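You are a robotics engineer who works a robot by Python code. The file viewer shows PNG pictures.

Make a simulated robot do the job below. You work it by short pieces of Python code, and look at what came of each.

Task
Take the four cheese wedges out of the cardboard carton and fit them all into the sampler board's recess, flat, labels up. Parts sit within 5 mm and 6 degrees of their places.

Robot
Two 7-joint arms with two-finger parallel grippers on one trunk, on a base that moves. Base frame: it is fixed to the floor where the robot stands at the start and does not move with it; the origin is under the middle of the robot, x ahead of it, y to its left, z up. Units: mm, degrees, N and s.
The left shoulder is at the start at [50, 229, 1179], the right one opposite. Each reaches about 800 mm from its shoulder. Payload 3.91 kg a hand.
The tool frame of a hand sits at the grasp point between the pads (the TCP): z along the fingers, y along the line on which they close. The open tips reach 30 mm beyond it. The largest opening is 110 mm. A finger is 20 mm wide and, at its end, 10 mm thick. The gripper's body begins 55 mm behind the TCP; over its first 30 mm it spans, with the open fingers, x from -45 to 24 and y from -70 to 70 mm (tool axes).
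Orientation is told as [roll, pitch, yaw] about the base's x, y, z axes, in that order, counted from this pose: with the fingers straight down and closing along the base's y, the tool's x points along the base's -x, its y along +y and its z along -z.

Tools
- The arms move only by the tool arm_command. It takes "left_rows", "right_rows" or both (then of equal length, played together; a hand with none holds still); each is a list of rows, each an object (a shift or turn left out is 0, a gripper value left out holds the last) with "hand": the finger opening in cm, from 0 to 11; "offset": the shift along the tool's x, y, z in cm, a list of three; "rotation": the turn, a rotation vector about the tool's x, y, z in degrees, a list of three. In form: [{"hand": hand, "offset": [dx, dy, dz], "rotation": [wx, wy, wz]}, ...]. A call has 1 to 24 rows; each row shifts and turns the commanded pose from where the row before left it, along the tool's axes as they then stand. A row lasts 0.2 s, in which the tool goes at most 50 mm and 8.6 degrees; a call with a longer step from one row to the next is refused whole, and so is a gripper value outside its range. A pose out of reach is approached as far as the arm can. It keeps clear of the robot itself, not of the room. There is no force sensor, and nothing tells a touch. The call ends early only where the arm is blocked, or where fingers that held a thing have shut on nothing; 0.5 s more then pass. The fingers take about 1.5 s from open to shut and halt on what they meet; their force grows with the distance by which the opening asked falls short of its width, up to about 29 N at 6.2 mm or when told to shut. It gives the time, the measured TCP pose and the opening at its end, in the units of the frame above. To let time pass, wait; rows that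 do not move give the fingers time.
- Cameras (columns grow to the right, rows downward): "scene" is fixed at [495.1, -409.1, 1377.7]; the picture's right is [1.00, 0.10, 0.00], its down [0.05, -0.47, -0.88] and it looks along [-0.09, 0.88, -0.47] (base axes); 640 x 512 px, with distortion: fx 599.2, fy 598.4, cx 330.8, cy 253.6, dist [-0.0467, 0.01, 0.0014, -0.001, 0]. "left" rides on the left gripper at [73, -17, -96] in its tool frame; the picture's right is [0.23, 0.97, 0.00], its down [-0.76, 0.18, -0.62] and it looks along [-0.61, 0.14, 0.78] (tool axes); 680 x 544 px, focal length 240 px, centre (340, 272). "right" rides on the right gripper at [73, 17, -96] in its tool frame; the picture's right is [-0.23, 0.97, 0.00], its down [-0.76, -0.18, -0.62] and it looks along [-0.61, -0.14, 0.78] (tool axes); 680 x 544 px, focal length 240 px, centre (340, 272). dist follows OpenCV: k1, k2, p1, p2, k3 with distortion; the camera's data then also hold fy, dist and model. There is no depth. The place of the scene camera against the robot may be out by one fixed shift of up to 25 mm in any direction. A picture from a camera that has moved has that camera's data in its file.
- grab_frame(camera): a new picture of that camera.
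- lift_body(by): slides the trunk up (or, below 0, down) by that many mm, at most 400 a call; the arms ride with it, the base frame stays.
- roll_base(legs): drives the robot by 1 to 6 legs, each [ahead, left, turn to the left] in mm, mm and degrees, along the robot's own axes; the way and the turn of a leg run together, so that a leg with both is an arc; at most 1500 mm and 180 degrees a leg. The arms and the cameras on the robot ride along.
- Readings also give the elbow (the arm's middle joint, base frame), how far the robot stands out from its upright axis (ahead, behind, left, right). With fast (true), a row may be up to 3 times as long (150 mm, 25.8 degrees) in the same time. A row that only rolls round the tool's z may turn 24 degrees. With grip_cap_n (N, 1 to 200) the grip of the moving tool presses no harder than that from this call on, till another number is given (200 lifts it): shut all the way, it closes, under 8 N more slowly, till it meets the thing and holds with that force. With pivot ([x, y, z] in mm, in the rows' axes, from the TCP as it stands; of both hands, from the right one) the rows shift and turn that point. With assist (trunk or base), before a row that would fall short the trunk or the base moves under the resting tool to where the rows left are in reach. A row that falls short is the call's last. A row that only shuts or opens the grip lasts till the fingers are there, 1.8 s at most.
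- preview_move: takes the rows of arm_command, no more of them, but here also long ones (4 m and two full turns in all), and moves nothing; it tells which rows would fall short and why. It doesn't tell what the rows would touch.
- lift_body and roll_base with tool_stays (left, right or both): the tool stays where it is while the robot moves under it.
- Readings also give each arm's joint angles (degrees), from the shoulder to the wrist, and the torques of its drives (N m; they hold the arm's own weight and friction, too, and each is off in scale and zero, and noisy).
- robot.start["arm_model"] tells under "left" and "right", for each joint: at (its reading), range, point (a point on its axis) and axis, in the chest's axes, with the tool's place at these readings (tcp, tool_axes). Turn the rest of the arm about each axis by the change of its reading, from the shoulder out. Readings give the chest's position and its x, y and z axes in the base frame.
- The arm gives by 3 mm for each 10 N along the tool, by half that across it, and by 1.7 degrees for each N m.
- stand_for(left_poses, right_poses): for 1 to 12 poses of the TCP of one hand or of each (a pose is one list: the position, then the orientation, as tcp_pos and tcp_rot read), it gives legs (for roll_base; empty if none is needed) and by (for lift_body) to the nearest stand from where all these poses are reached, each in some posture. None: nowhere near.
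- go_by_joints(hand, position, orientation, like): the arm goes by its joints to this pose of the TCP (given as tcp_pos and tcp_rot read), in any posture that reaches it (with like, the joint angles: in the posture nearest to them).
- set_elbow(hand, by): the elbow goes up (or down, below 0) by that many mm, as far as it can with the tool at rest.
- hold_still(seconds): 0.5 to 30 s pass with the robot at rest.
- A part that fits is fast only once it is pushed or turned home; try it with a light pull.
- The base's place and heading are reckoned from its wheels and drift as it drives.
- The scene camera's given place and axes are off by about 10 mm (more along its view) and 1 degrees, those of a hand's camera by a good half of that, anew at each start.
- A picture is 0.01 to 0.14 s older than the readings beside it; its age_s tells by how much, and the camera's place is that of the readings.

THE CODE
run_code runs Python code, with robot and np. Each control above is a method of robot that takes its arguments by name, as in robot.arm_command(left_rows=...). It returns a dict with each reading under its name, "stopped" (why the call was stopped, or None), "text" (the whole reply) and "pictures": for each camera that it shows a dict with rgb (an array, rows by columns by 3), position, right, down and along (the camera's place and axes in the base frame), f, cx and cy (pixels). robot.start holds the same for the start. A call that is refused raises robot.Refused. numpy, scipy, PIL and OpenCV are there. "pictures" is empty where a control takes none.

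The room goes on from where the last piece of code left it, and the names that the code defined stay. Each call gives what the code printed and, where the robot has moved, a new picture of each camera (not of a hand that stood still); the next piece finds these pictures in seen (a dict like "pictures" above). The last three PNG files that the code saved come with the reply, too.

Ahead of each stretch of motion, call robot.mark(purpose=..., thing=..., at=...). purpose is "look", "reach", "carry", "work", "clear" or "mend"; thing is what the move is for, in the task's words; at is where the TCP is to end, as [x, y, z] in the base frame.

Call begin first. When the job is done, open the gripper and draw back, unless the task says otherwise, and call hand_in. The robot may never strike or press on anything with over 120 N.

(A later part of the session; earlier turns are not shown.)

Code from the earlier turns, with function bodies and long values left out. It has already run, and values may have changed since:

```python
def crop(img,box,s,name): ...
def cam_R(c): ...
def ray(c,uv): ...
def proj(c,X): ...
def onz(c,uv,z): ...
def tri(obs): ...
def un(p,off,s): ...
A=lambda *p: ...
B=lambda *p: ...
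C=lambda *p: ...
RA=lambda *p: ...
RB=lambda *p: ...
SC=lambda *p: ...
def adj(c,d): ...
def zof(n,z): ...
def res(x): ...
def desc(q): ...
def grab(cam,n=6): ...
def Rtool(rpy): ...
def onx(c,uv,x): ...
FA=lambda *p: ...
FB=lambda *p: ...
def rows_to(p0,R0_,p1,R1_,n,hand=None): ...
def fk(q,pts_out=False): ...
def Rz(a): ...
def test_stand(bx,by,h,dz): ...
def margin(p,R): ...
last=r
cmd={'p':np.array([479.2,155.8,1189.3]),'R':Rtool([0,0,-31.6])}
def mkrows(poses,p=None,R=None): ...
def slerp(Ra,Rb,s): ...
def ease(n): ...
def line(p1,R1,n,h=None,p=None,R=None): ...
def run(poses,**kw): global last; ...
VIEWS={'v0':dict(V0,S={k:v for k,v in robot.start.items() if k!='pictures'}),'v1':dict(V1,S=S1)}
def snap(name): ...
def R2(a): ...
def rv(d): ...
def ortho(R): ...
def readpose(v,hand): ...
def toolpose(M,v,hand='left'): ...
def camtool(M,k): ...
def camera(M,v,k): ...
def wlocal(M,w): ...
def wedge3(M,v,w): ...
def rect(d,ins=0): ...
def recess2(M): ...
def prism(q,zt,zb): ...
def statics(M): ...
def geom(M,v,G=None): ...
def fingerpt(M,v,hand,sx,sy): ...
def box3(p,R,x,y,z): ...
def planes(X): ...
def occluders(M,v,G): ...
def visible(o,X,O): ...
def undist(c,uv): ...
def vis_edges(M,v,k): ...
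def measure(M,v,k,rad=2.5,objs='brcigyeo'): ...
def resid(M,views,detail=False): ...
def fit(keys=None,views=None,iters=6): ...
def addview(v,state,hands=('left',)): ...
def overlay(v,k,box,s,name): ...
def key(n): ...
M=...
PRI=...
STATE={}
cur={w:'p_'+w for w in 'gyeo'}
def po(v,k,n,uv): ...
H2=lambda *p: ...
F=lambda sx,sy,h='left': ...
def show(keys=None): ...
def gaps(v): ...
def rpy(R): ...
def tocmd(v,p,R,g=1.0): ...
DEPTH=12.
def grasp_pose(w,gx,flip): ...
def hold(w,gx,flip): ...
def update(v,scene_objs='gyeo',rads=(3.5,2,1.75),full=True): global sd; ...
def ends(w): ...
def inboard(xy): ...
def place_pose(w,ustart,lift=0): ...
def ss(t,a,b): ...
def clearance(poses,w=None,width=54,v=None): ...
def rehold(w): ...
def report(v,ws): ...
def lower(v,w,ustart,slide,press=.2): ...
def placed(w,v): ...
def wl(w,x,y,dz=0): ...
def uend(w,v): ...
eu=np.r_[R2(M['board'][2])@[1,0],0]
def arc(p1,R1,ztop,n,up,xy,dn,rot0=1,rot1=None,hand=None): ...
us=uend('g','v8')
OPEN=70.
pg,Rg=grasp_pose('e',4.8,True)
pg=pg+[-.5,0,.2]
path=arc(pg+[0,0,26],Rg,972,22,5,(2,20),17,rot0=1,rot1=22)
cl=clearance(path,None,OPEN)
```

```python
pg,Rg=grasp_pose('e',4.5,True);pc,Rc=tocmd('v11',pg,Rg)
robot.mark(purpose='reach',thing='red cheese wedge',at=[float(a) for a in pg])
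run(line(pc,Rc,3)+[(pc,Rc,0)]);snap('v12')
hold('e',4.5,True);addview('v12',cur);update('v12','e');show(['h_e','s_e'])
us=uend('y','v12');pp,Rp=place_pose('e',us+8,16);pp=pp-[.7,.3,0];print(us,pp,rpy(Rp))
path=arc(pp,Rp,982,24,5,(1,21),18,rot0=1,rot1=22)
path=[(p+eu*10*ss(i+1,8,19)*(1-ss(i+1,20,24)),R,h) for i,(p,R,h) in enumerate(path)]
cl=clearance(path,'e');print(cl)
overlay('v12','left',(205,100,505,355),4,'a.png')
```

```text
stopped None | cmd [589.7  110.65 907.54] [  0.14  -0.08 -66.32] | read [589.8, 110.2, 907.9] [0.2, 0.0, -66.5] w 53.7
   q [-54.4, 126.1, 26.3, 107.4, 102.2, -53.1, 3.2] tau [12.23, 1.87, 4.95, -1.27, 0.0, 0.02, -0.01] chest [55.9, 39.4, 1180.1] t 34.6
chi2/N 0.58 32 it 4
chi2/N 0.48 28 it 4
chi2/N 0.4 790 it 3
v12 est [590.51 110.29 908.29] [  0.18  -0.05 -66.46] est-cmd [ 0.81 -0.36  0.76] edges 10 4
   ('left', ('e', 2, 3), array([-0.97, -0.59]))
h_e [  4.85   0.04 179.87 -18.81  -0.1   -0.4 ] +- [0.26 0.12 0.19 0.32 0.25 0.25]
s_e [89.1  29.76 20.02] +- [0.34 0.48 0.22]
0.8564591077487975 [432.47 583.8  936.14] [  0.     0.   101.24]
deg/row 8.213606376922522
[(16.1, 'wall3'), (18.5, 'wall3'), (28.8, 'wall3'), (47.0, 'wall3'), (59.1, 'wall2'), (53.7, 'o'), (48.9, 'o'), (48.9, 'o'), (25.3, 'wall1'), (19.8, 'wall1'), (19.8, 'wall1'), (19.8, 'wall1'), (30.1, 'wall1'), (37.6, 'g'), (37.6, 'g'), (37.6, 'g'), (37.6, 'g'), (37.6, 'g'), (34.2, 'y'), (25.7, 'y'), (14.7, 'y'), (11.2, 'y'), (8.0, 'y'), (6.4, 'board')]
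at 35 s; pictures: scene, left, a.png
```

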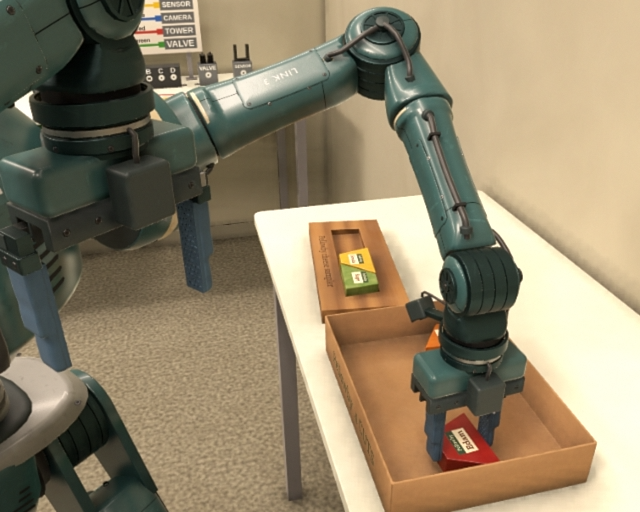

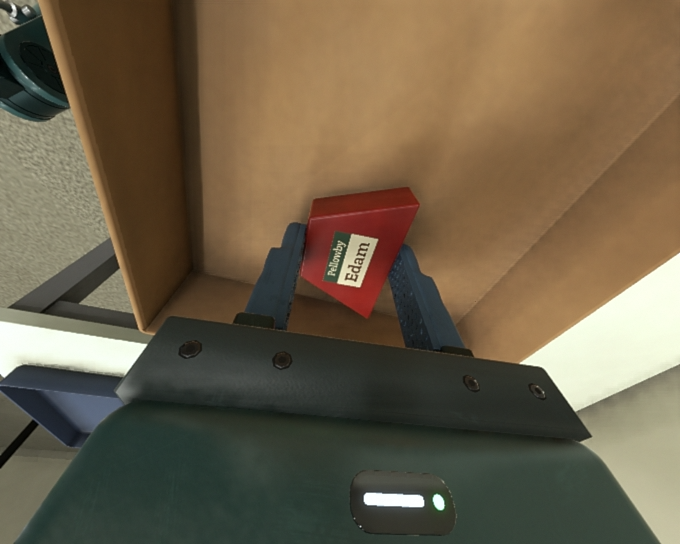

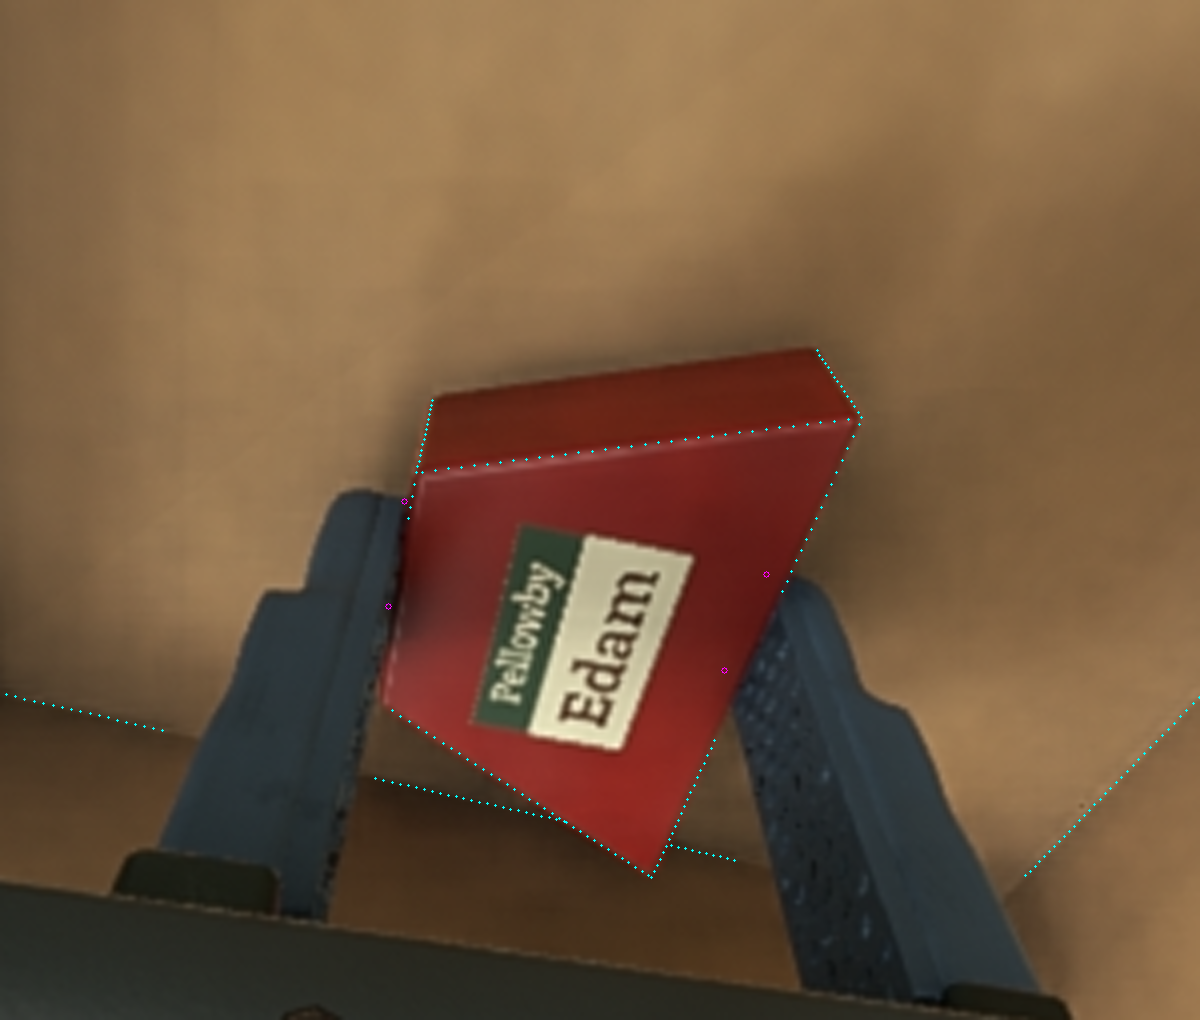

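```python
robot.mark(purpose='carry',thing='red cheese wedge',at=[float(a) for a in place_pose('e',us-3)[0]])
run(path);snap('v13');print('elbow',last['left_elbow'])
rehold('e');addview('v13',cur);update('v13','gye');report('v13','gye');show(['h_e','z','rec','board','wh','s_g','s_y','s_e','s_o'])
overlay('v13','left',(225,0,565,355),3,'a.png');overlay('v13','scene',(300,205,420,330),8,'b.png')
```

```text
stopped None | cmd [432.47 583.8  936.14] [  0.     0.   101.24] | read [433.7, 584.8, 936.4] [0.3, 0.1, 101.3] w 53.7
   q [34.6, 132.3, -97.3, 96.1, 134.7, -43.2, 73.9] tau [-3.07, 6.52, 3.74, -2.75, -0.08, 0.04, 0.03] chest [55.9, 39.5, 1180.3] t 40.1
elbow [250.6, 473.4, 1337.1]
chi2/N 0.55 40 it 5
chi2/N 0.53 42 it 3
chi2/N 0.4 832 it 3
v13 est [433.07 585.17 936.73] [  0.24   0.11 101.32] est-cmd [0.6  1.38 0.59] edges 16 5
g bottom u,v [[-44.8, 27.8], [-128.7, 27.0], [-118.8, -26.3], [-86.2, -25.9]] z-floor [0. 0. 0. 0.]
y bottom u,v [[-82.2, -27.0], [10.8, -27.8], [-8.8, 25.7], [-40.9, 26.0]] z-floor [0. 0. 0. 0.]
e bottom u,v [[88.6, 26.9], [-0.5, 26.6], [19.5, -26.7], [58.8, -26.6]] z-floor [16.21 16.83 16.58 16.31]
h_e [  4.85   0.08 179.98 -18.9   -0.12   0.29] +- [0.24 0.14 0.19 0.3  0.23 0.29]
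z [861.64 886.73 919.07 864.48 875.83] +- [0.4  0.32 0.31 0.31 0.31]
rec [-118.91 -129.4   124.4   -27.95   28.02] +- [0.35 0.35 0.37 0.21 0.11]
board [440.51 546.37 101.13 328.85 139.62] +- [0.22 0.36 0.06 0.64 0.25]
wh [53.34 25.53] +- [0.08 0.1 ]
s_g [83.85 41.88  9.35] +- [0.19 0.22 0.17]
s_y [93.   40.82 20.04] +- [0.21 0.22 0.26]
s_e [89.08 29.97 19.79] +- [0.31 0.44 0.18]
s_o [70.73 29.39 -0.42] +- [0.19 0.25 0.24]
at 40 s; pictures: scene, left, a.png, b.png
```

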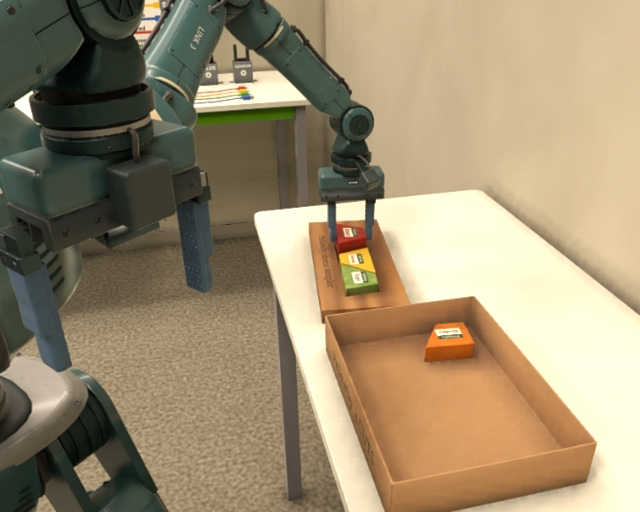

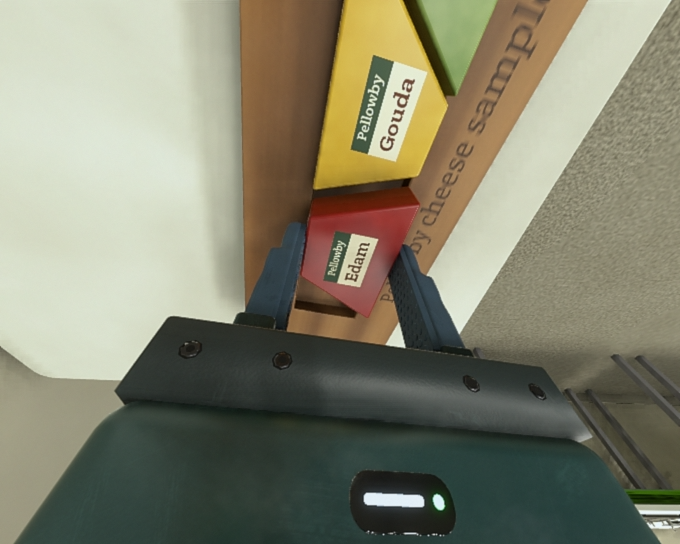

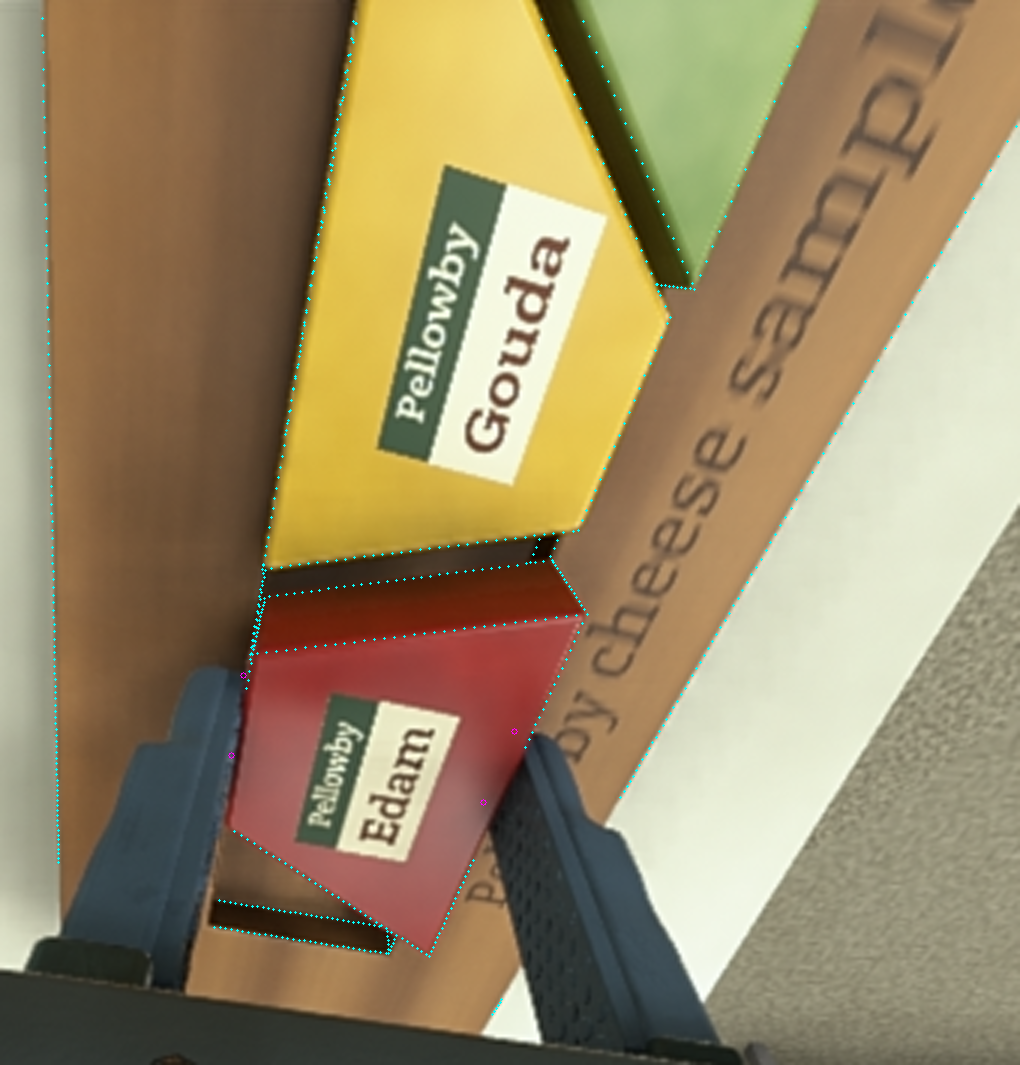

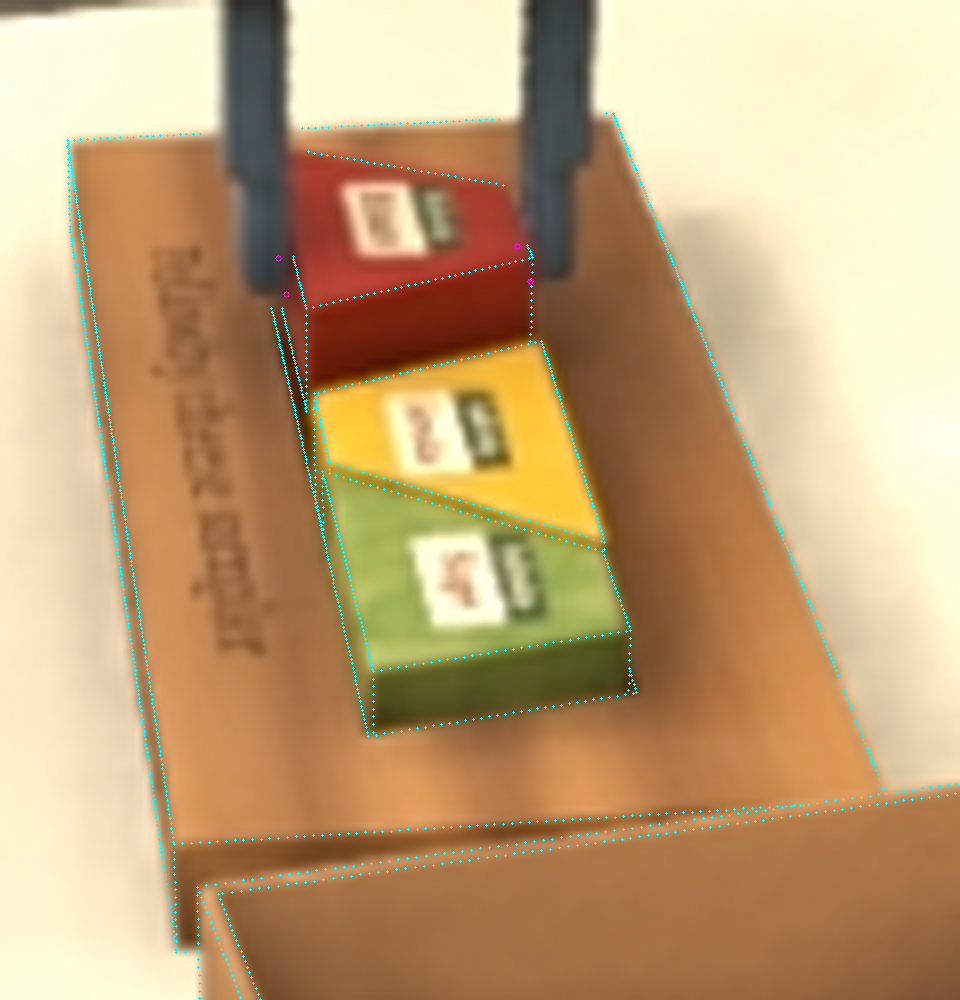

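```python
Z=np.array([0,0,1.]);eu=np.r_[R2(M['board'][2])@[1,0],0];ev=np.cross(Z,eu)
pf,Rf=tocmd('v13',*place_pose('e',-1.5));print(pf-cmd['p'])
path=[(pf+eu*a+Z*b,Rf,None) for a,b in[(9,13.5),(7.5,10),(6,6),(4,2.5),(2,1.5),(0,1),(0,0)]]
robot.mark(purpose='carry',thing='red cheese wedge',at=[float(a) for a in place_pose('e',-1.5)[0]])
run(path);snap('v14')
def moved(w,du=0):
    old='q_%s%d'%(w,len(STATE));M[old]=M['q_'+w].copy();PRI[old]=PRI['q_'+w]
    for s in STATE.values():
        if s[w]=='q_'+w: s[w]=old
    M['q_'+w][:2]+=du*eu[:2];PRI['q_'+w]=(M['q_'+w].copy(),[1,1.5,1])
moved('y',-2.3);rehold('e');addview('v14',cur);update('v14','gye');report('v14','gye');show(['h_e','z','rec','board'])
overlay('v14','left',(215,0,565,355),3,'a.png');overlay('v14','scene',(300,205,420,330),8,'b.png')
```

```text
[  2.03 -11.02 -16.47]
stopped None | cmd [434.49 572.77 919.67] [ -0.24  -0.12 101.07] | read [436.1, 573.2, 920.0] [-0.3, 0.0, 101.1] w 53.7
   q [32.4, 130.4, -97.7, 98.0, 134.9, -38.7, 75.3] tau [-2.63, 6.66, 3.65, -2.05, 0.04, -0.02, 0.01] chest [55.8, 39.3, 1180.6] t 41.7
chi2/N 0.6 28 it 8
chi2/N 0.56 30 it 3
chi2/N 0.4 862 it 4
v14 est [435.88 573.11 920.09] [ -0.26  -0.11 101.2 ] est-cmd [1.39 0.33 0.42] edges 12 3
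g bottom u,v [[-44.5, 27.8], [-128.4, 27.1], [-118.6, -26.2], [-85.9, -25.9]] z-floor [0. 0. 0. 0.]
y bottom u,v [[-85.4, -27.5], [7.7, -27.7], [-12.3, 25.7], [-44.4, 25.8]] z-floor [0. 0. 0. 0.]
e bottom u,v [[76.2, 25.8], [-12.9, 25.8], [6.9, -27.6], [46.3, -27.6]] z-floor [-1.46 -0.14 -0.03 -0.61]
h_e [  4.81  -0.05 179.9  -19.27  -0.17   0.96] +- [0.46 0.16 0.21 0.37 0.24 0.62]
z [861.78 886.92 919.15 864.51 875.87] +- [0.4  0.31 0.31 0.3  0.29]
rec [-118.86 -129.36  124.36  -27.95   28.03] +- [0.35 0.34 0.36 0.21 0.1 ]
board [440.55 546.3  101.12 328.71 139.52] +- [0.21 0.35 0.06 0.62 0.24]
at 42 s; pictures: scene, left, a.png, b.png
```

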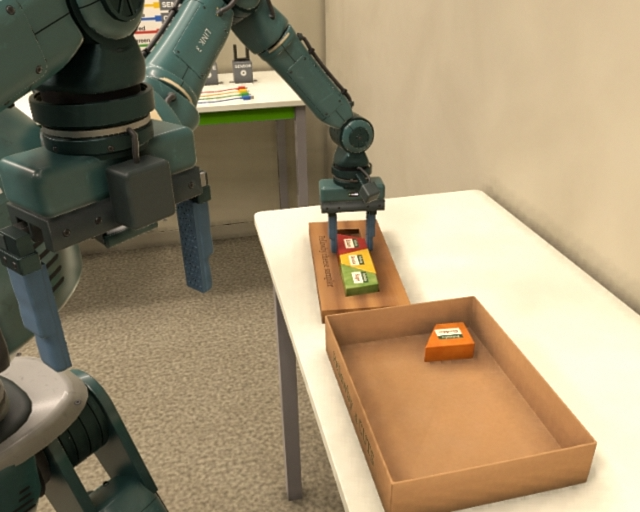

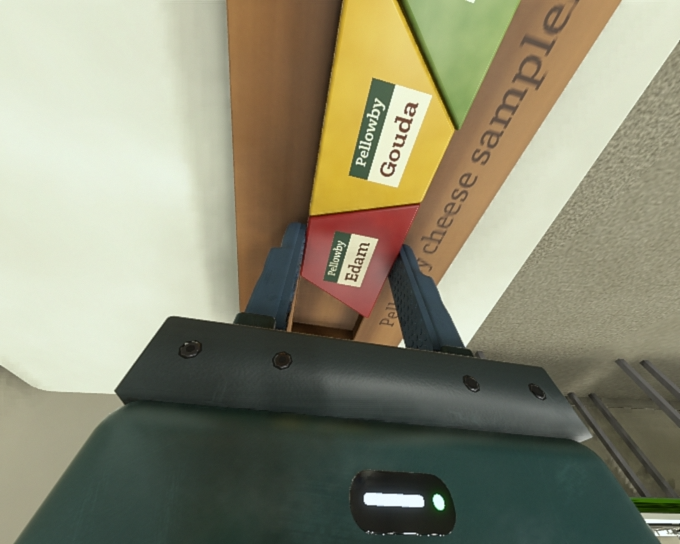

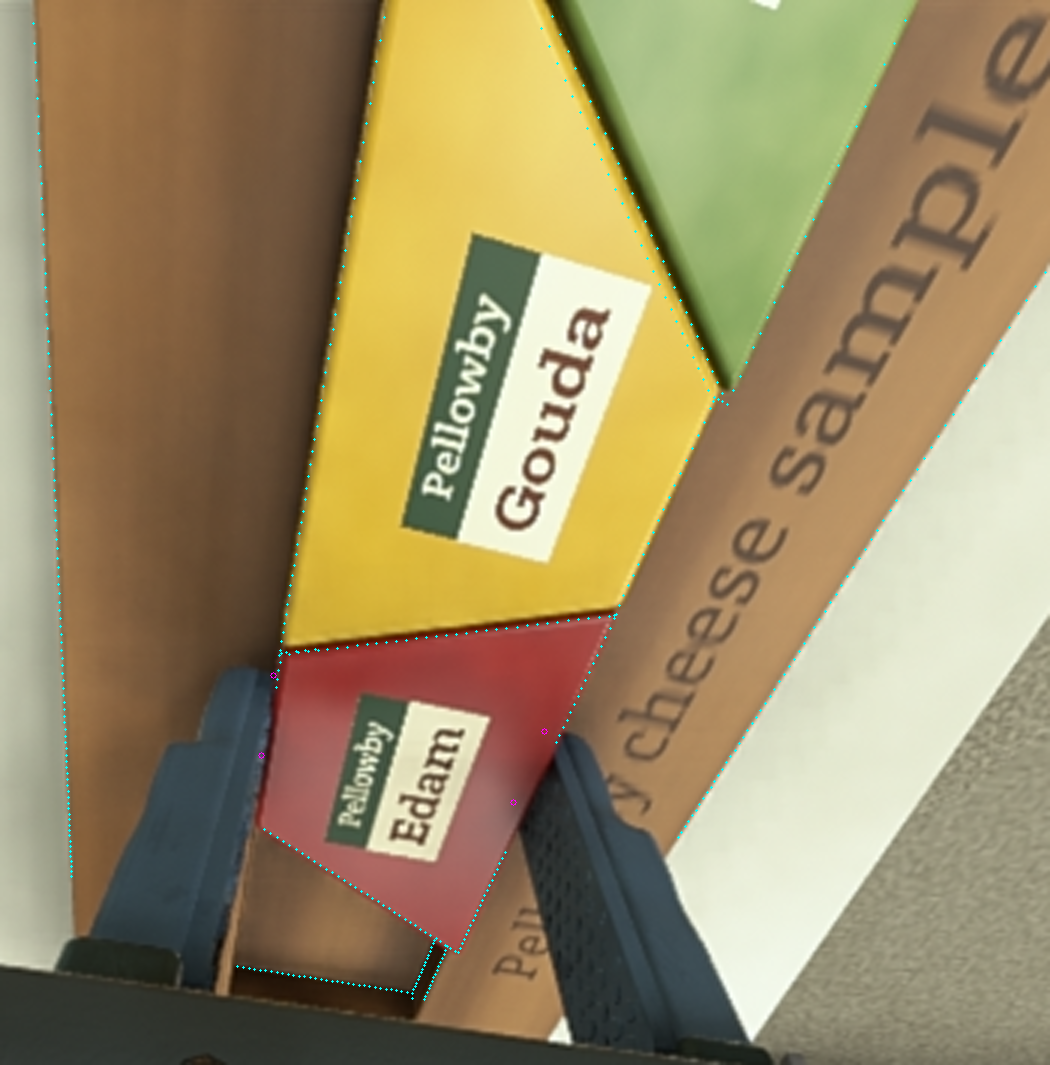

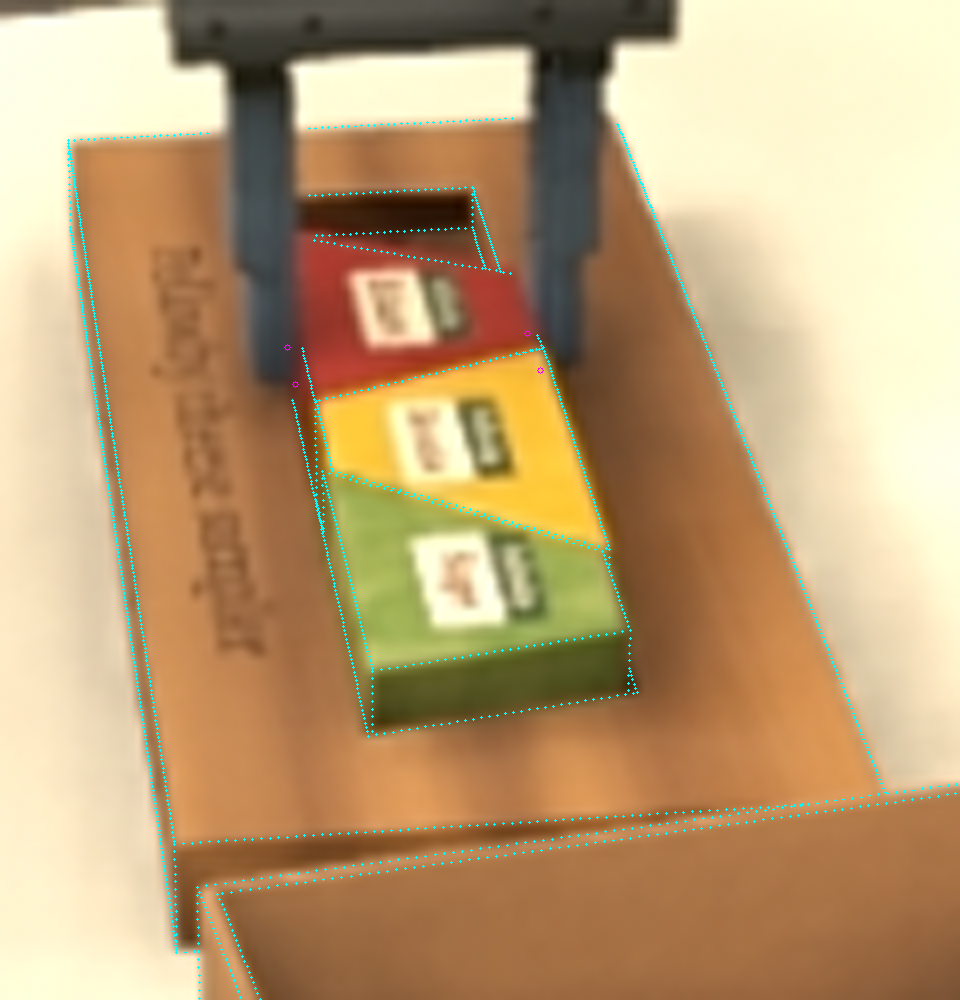

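```python
OPEN=63.;GX=21.
def opose(phi,g,d,hw):
    R=Rtool([phi,0,M['p_o'][2]]);tip=wl('o',GX,26.7+g,DEPTH-30-d);return tip-R@[0,hw,30],R
ph,Rh=opose(7,1.5,-14,OPEN/2);ph=ph-[1,0,.3]
path=[(cmd['p'].copy(),cmd['R'].copy(),OPEN)]+arc(ph,Rh,974,17,5,(2,13.5),12,rot0=2,rot1=15)
cl=clearance(path,None,OPEN);print(ph,cl);assert min(cl[3:])[0]>4
robot.mark(purpose='clear',thing='red cheese wedge',at=[float(a) for a in cmd['p']])
run(path[:1]);snap('v15')
robot.mark(purpose='reach',thing='orange cheese wedge',at=[float(a) for a in opose(0,.3,12,OPEN/2)[0]])
run(path[1:]);snap('v16');print('elbow',last['left_elbow'])
placed('e','v14');addview('v15',cur);update('v15','gye');addview('v16',cur);update('v16','gyeo');report('v16','gye');gaps('v16');show(['p_o','s_o','carton','z'])
overlay('v16','left',(215,100,565,365),3,'a.png');overlay('v16','scene',(320,225,500,380),6,'b.png');overlay('v15','left',(255,120,475,350),5,'c.png')
```

```text
deg/row 7.152209548049284
[608.41 316.25 929.71] [(3.0, 'board'), (4.7, 'e'), (4.8, 'e'), (13.1, 'y'), (27.8, 'e'), (37.9, 'e'), (41.6, 'g'), (41.5, 'g'), (44.5, 'g'), (22.6, 'wall1'), (22.2, 'wall1'), (22.4, 'wall1'), (25.5, 'wall0'), (24.2, 'wall1'), (13.8, 'wall1'), (5.0, 'wall1'), (5.0, 'wall1'), (5.0, 'wall1')]
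stopped None | cmd [434.49 572.77 919.67] [ -0.24  -0.12 101.07] | read [436.0, 574.3, 920.6] [-0.2, -0.1, 101.1] w 62.5
   q [32.4, 130.3, -97.7, 98.0, 134.9, -38.6, 75.3] tau [-2.26, 7.14, 3.35, -2.08, 0.05, -0.03, -0.08] chest [55.9, 39.4, 1180.5] t 42.2
stopped None | cmd [608.41 316.25 929.71] [ 7.   -0.   12.38] | read [609.2, 316.4, 930.4] [6.9, 0.3, 12.4] w 62.5
   q [-5.0, 106.3, -20.7, 103.1, 97.2, -67.5, 53.8] tau [7.32, 7.47, 5.28, -0.79, -0.04, -0.09, 0.03] chest [54.4, 39.5, 1178.6] t 46.1
elbow [395.9, 450.5, 1256.5]
chi2/N 0.62 30 it 8
chi2/N 0.4 26 it 2
chi2/N 0.4 892 it 4
v15 est [435.6  574.52 919.23] [ -0.2   -0.05 101.19] est-cmd [ 1.11  1.75 -0.43] edges 12 3
chi2/N 0.83 52 it 5
chi2/N 0.54 54 it 3
chi2/N 0.41 946 it 3
v16 est [609.63 317.05 930.14] [ 6.9   0.21 12.33] est-cmd [1.21 0.8  0.43] edges 19 8
   ('left', ('o', 4, 5), array([0.75, 0.85]))
   ('left', ('o', 7, 4), array([0.42, 0.87]))
g bottom u,v [[-44.6, 27.8], [-128.5, 27.1], [-118.7, -26.2], [-86.0, -26.0]] z-floor [0. 0. 0. 0.]
y bottom u,v [[-85.6, -27.4], [7.5, -27.8], [-12.4, 25.7], [-44.4, 25.8]] z-floor [0. 0. 0. 0.]
e bottom u,v [[76.6, 25.2], [-12.4, 25.7], [7.1, -27.8], [46.5, -28.0]] z-floor [0. 0. 0. 0.]
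g far [-180.02  -96.74  -99.62 -132.11] right [161.04 171.12 116.97 113.04]
y far [-132.35 -224.65 -211.73 -179.97] right [111.52  99.27 154.86 159.08]
e far [-299.97 -211.73 -224.24 -263.25] right [143.03 154.93  99.35  94.09]
o far [64.86 72.36 19.29 14.86] right [98.49 28.15 22.11 63.64]
p_o [587.47 318.22  12.34] +- [0.18 0.16 0.1 ]
s_o [70.74 29.35 -0.38] +- [0.17 0.22 0.22]
carton [573.4  197.94 108.42 309.56 229.77   3.05] +- [0.2  0.2  0.05 0.43 0.36 0.16]
z [861.62 886.95 919.06 864.4  875.93] +- [0.33 0.28 0.3  0.29 0.28]
at 46 s; pictures: scene, left, a.png, b.png, c.png
```

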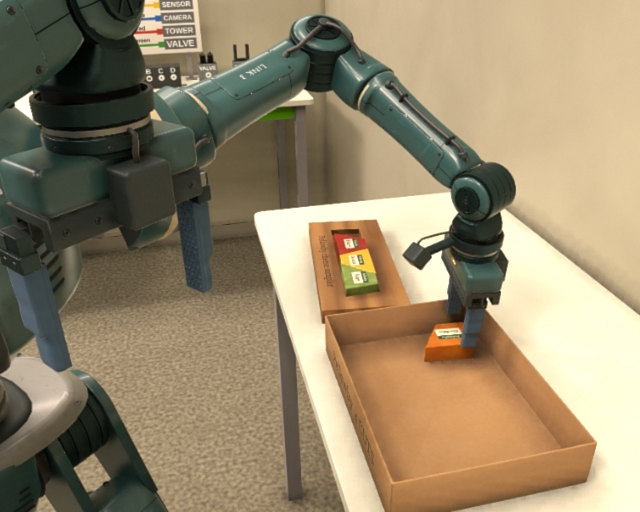

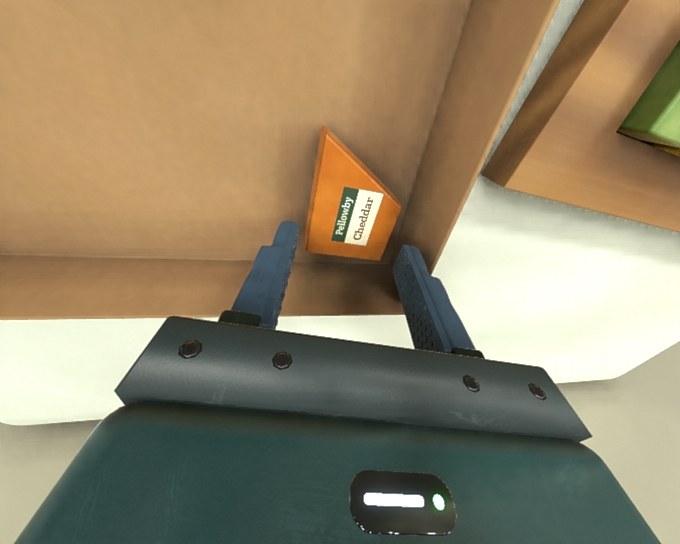

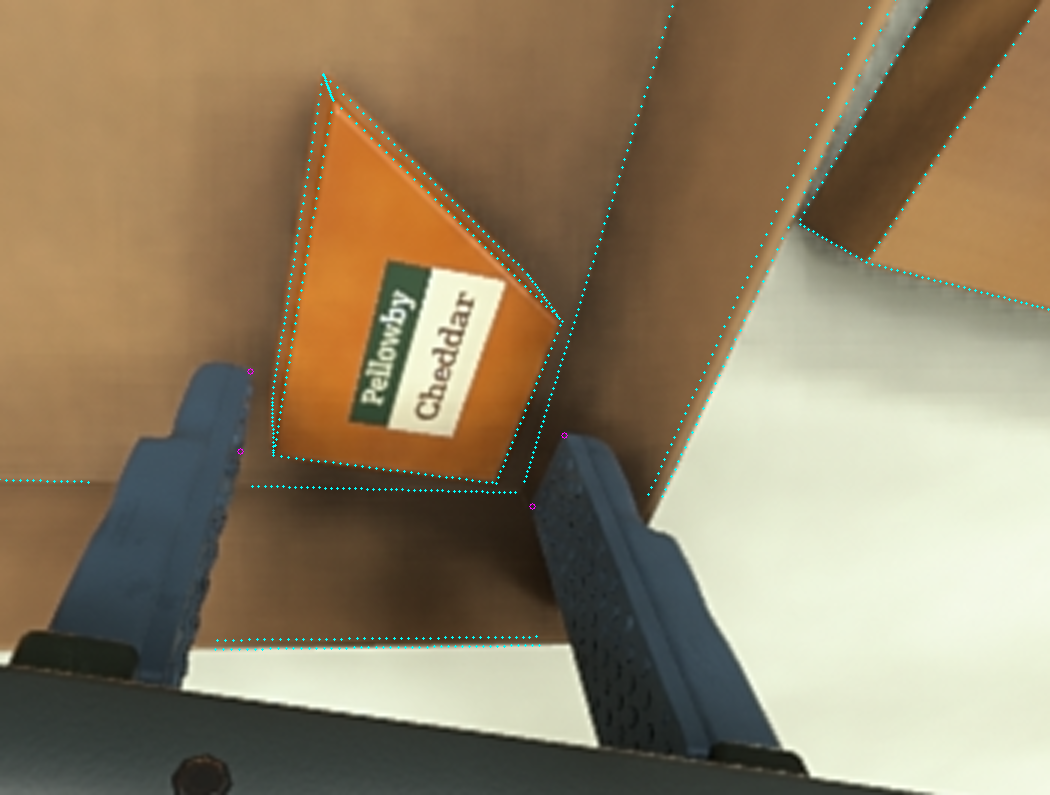

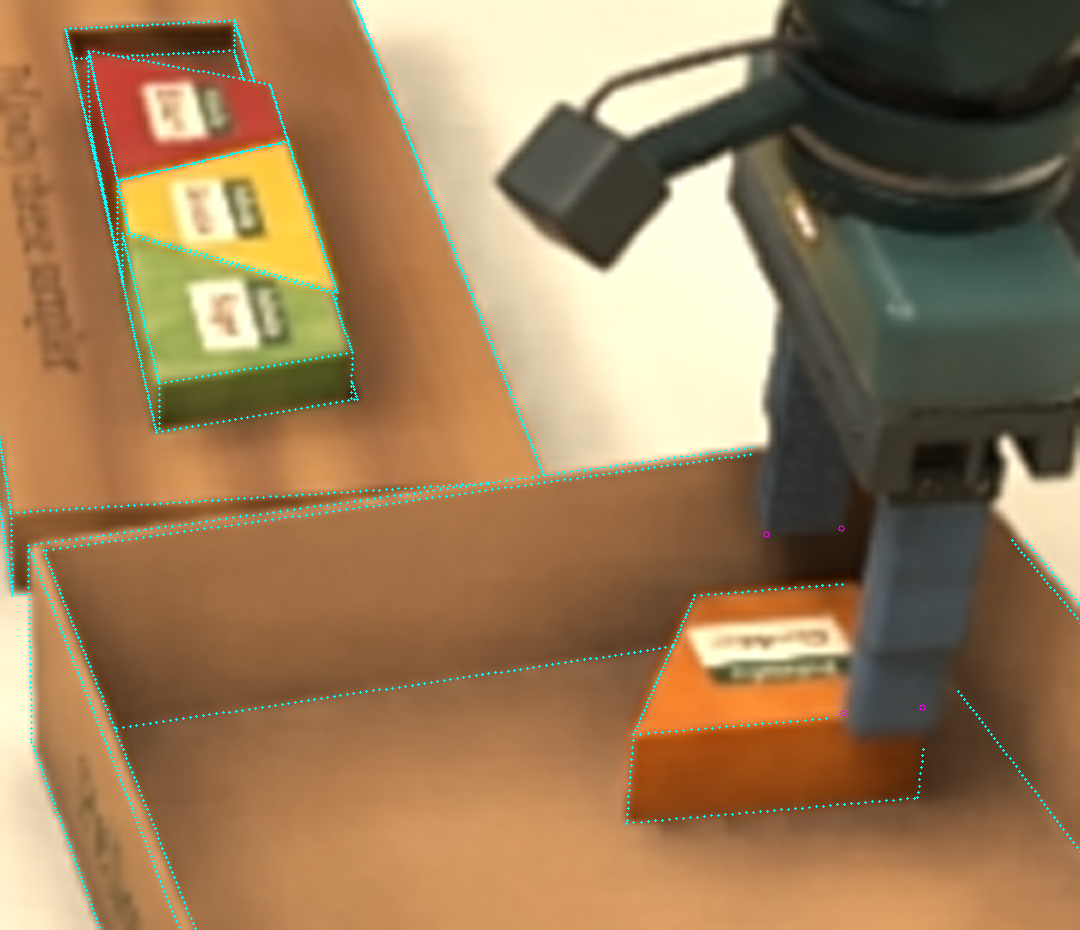

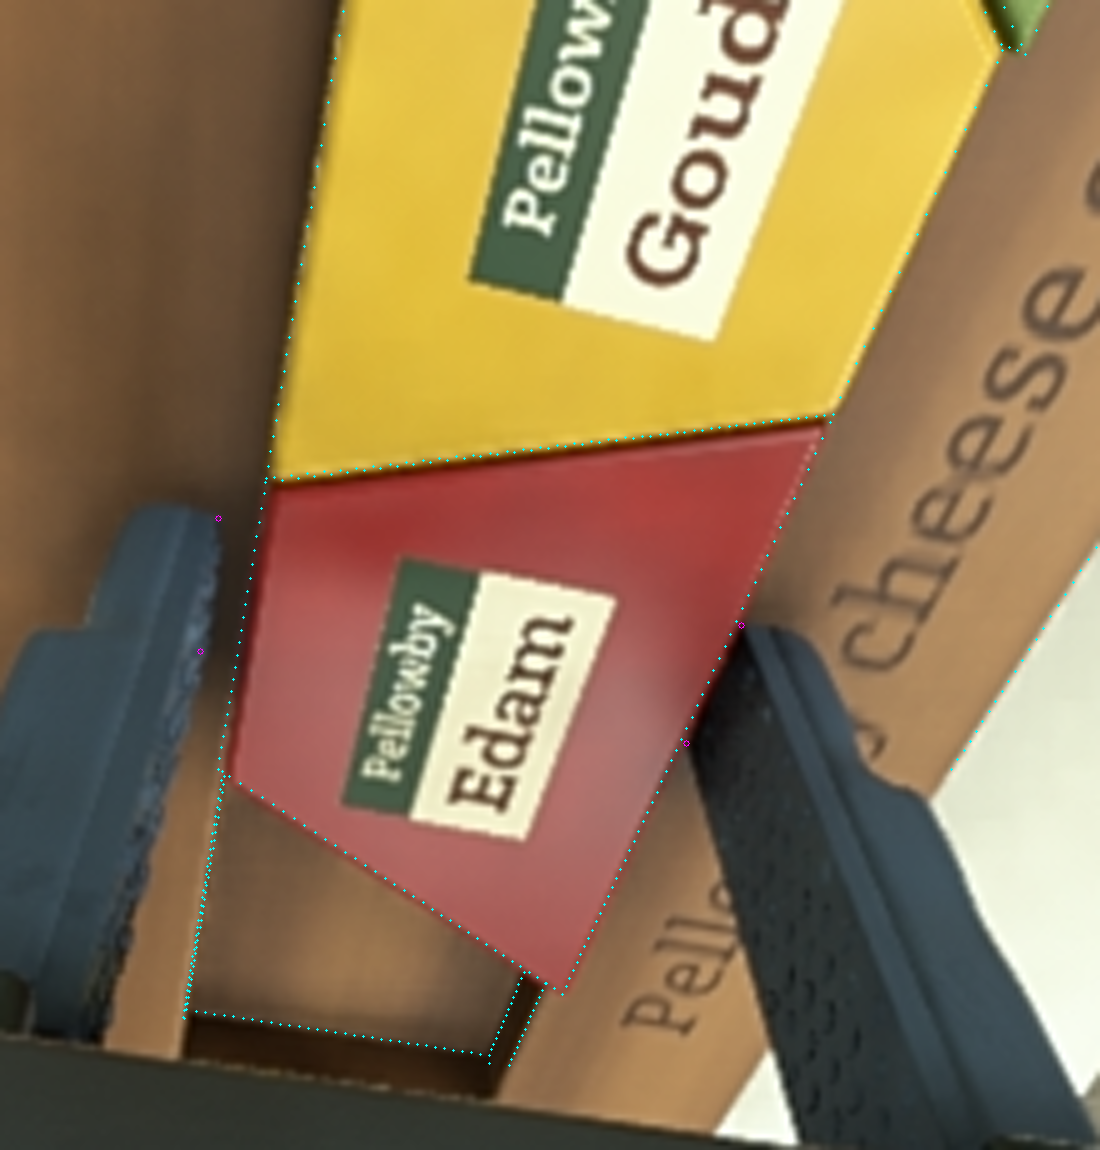

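```python
hw=last['left_gripper_width']/2
path=[(*tocmd('v16',*opose(a,g,d,hw),.8),None) for a,g,d in[(7,2.1,-8),(7,2.4,-1.5),(5.5,2.0,4.5),(3,1.1,9.5),(0,-.2,12.3)]]
print(clearance(path,None,2*hw))
robot.mark(purpose='reach',thing='orange cheese wedge',at=[float(a) for a in path[-1][0]])
run(path+[(path[-1][0],path[-1][1],0)]);snap('v17')
hold('o',GX,False);addview('v17',cur);update('v17','o');show(['h_o','s_o','carton']);gaps('v17')
overlay('v17','left',(215,70,565,365),3,'a.png')
us=uend('e','v17');Lo=ends('o')[1]-ends('o')[0];slack=M['rec'][2]-us-Lo;print('start',us,'len',Lo,'slack',slack)
pp,Rp=place_pose('o',us+slack/2+6,16);pp=pp-[.8,.8,0];print(pp,rpy(Rp))
path=arc(pp,Rp,982,20,6,(3.5,16.5),14,rot0=4,rot1=16)
ey=np.r_[R2(M['p_o'][2])@[0,1],0]
path=[(p-ey*6*ss(i+1,0,2.5)*(1-ss(i+1,3,7))+eu*9*ss(i+1,8,15)*(1-ss(i+1,16.5,20)),R,h) for i,(p,R,h) in enumerate(path)]
cl=clearance(path,'o');print(cl)
```

```text
[(4.6, 'wall1'), (2.4, 'o'), (1.6, 'o'), (0.7, 'o'), (-0.1, 'o')]
stopped None | cmd [608.02 317.42 907.33] [ 0.08 -0.17 12.37] | read [610.4, 318.8, 908.6] [0.1, 0.1, 12.4] w 53.5
   q [-1.6, 105.8, -28.6, 101.8, 101.4, -58.2, 48.8] tau [6.51, 7.11, 5.53, -0.73, -0.05, 0.01, 0.03] chest [54.8, 39.2, 1179.5] t 48.4
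chi2/N 0.44 32 it 6
chi2/N 0.27 36 it 4
chi2/N 0.4 980 it 3
v17 est [610.23 317.97 908.36] [ 0.17  0.14 12.41] est-cmd [2.2  0.55 1.03] edges 12 5
h_o [-22.63   0.15  -0.75 -18.13   0.14  -0.07] +- [0.19 0.11 0.2  0.3  0.24 0.29]
s_o [70.82 29.43 -0.39] +- [0.17 0.19 0.22]
carton [573.46 198.06 108.44 309.48 229.73   3.04] +- [0.19 0.19 0.05 0.42 0.35 0.16]
g far [-179.98  -96.72  -99.59 -132.08] right [161.   171.07 116.95 113.02]
y far [-132.32 -224.57 -211.69 -179.92] right [111.51  99.24 154.81 159.03]
e far [-299.89 -211.68 -224.17 -263.16] right [142.97 154.88  99.32  94.06]
o far [69.32 77.68 24.72 19.78] right [99.85 29.53 22.83 64.32]
start 62.34833830782141 len 56.29823132634846 slack 5.750131382821436
[417.45 657.86 935.66] [  0.     0.   101.86]
deg/row 7.849746655065154
[(7.4, 'wall1'), (9.9, 'wall1'), (12.3, 'wall1'), (15.1, 'wall1'), (15.2, 'wall1'), (17.0, 'wall1'), (20.6, 'wall1'), (20.6, 'wall1'), (20.6, 'wall1'), (38.3, 'g'), (38.3, 'e'), (38.3, 'e'), (38.3, 'e'), (38.3, 'e'), (34.9, 'e'), (26.4, 'e'), (15.2, 'e'), (12.3, 'e'), (9.1, 'e'), (6.6, 'board')]
at 48 s; pictures: scene, left, a.png
```

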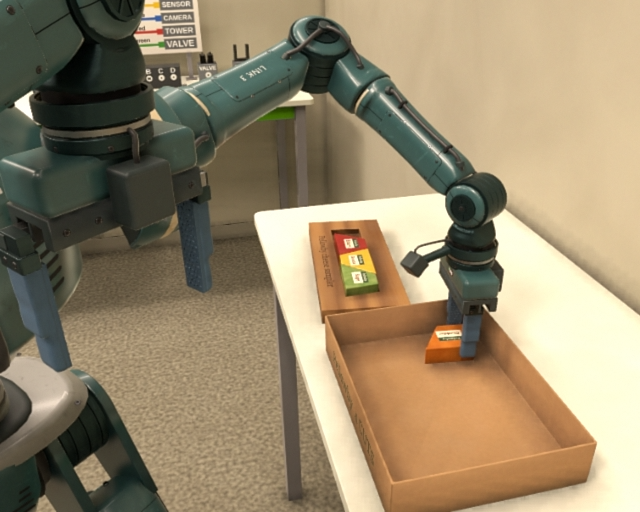

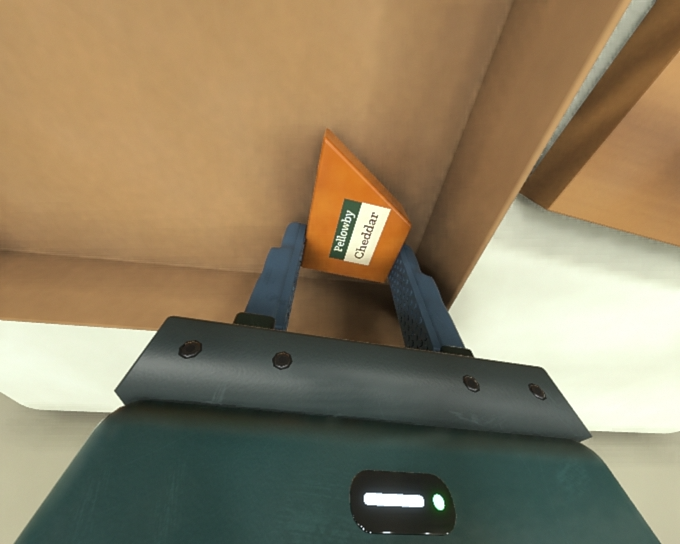

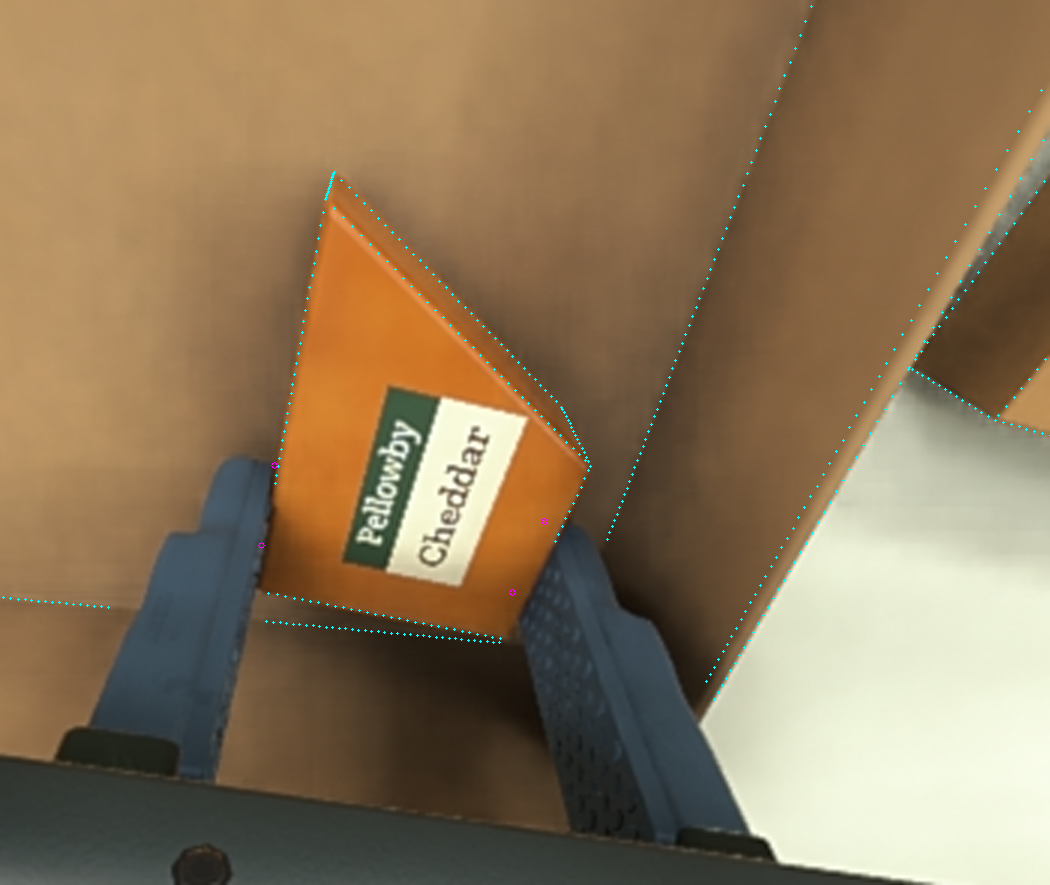

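```python
pp,Rp=place_pose('o',us+slack/2+3,17);pp=pp-[.8,.8,0]
path=arc(pp,Rp,982,20,6,(3.5,16.5),14,rot0=4,rot1=16)
path=[(p-ey*6*ss(i+1,0,2.5)*(1-ss(i+1,3,7))+eu*9*ss(i+1,8,15)*(1-ss(i+1,16.5,20)),R,h) for i,(p,R,h) in enumerate(path)]
cl=clearance(path,'o');print(min(cl));assert min(cl)[0]>4
robot.mark(purpose='carry',thing='orange cheese wedge',at=[float(a) for a in place_pose('o',us+slack/2)[0]])
run(path);snap('v18');print('elbow',last['left_elbow'])
rehold('o');addview('v18',cur);update('v18','gyeo');report('v18','gyeo');show(['h_o','z','rec','board','s_e','s_o'])
overlay('v18','left',(225,0,565,355),3,'a.png');overlay('v18','scene',(300,195,400,300),10,'b.png');crop(VIEWS['v18']['left']['rgb'],(270,100,470,350),4,'c.png')
```

```text
deg/row 7.849746655065154
(4.9, 'e')
stopped None | cmd [418.03 654.91 936.66] [  0.     0.   101.86] | read [418.9, 655.5, 937.5] [-0.1, 0.2, 102.1] w 53.5
   q [42.0, 128.7, -105.2, 79.9, 140.2, -50.1, 61.0] tau [-4.91, 6.58, 4.01, -2.89, -0.03, 0.08, 0.08] chest [54.9, 39.3, 1179.4] t 52.9
elbow [246.3, 487.8, 1307.6]
chi2/N 0.53 32 it 5
chi2/N 0.54 32 it 1
chi2/N 0.4 1012 it 4
v18 est [419.24 655.74 936.86] [ -0.04   0.18 102.02] est-cmd [1.21 0.83 0.19] edges 11 5
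g bottom u,v [[-44.9, 27.7], [-128.7, 27.1], [-119.0, -26.2], [-86.3, -26.0]] z-floor [0. 0. 0. 0.]
y bottom u,v [[-85.9, -27.5], [7.2, -27.8], [-12.7, 25.6], [-44.7, 25.7]] z-floor [0. 0. 0. 0.]
e bottom u,v [[75.8, 25.3], [-13.2, 25.6], [6.5, -27.9], [45.8, -28.0]] z-floor [0. 0. 0. 0.]
o bottom u,v [[52.8, -27.2], [123.7, -27.0], [123.9, 26.4], [82.2, 26.2]] z-floor [17.44 16.67 16.83 17.28]
h_o [-22.82   0.08  -0.74 -18.17   0.22   0.43] +- [0.19 0.1  0.16 0.28 0.23 0.33]
z [861.61 887.   919.13 864.46 876.01] +- [0.3  0.27 0.28 0.28 0.26]
rec [-119.04 -129.6   124.08  -27.91   27.97] +- [0.25 0.26 0.28 0.12 0.09]
board [440.48 546.45 101.11 329.11 139.38] +- [0.17 0.25 0.05 0.4  0.21]
s_e [88.97 29.83 19.79] +- [0.27 0.36 0.18]
s_o [70.88 29.55 -0.33] +- [0.16 0.17 0.21]
at 53 s; pictures: scene, left, a.png, b.png, c.png
```

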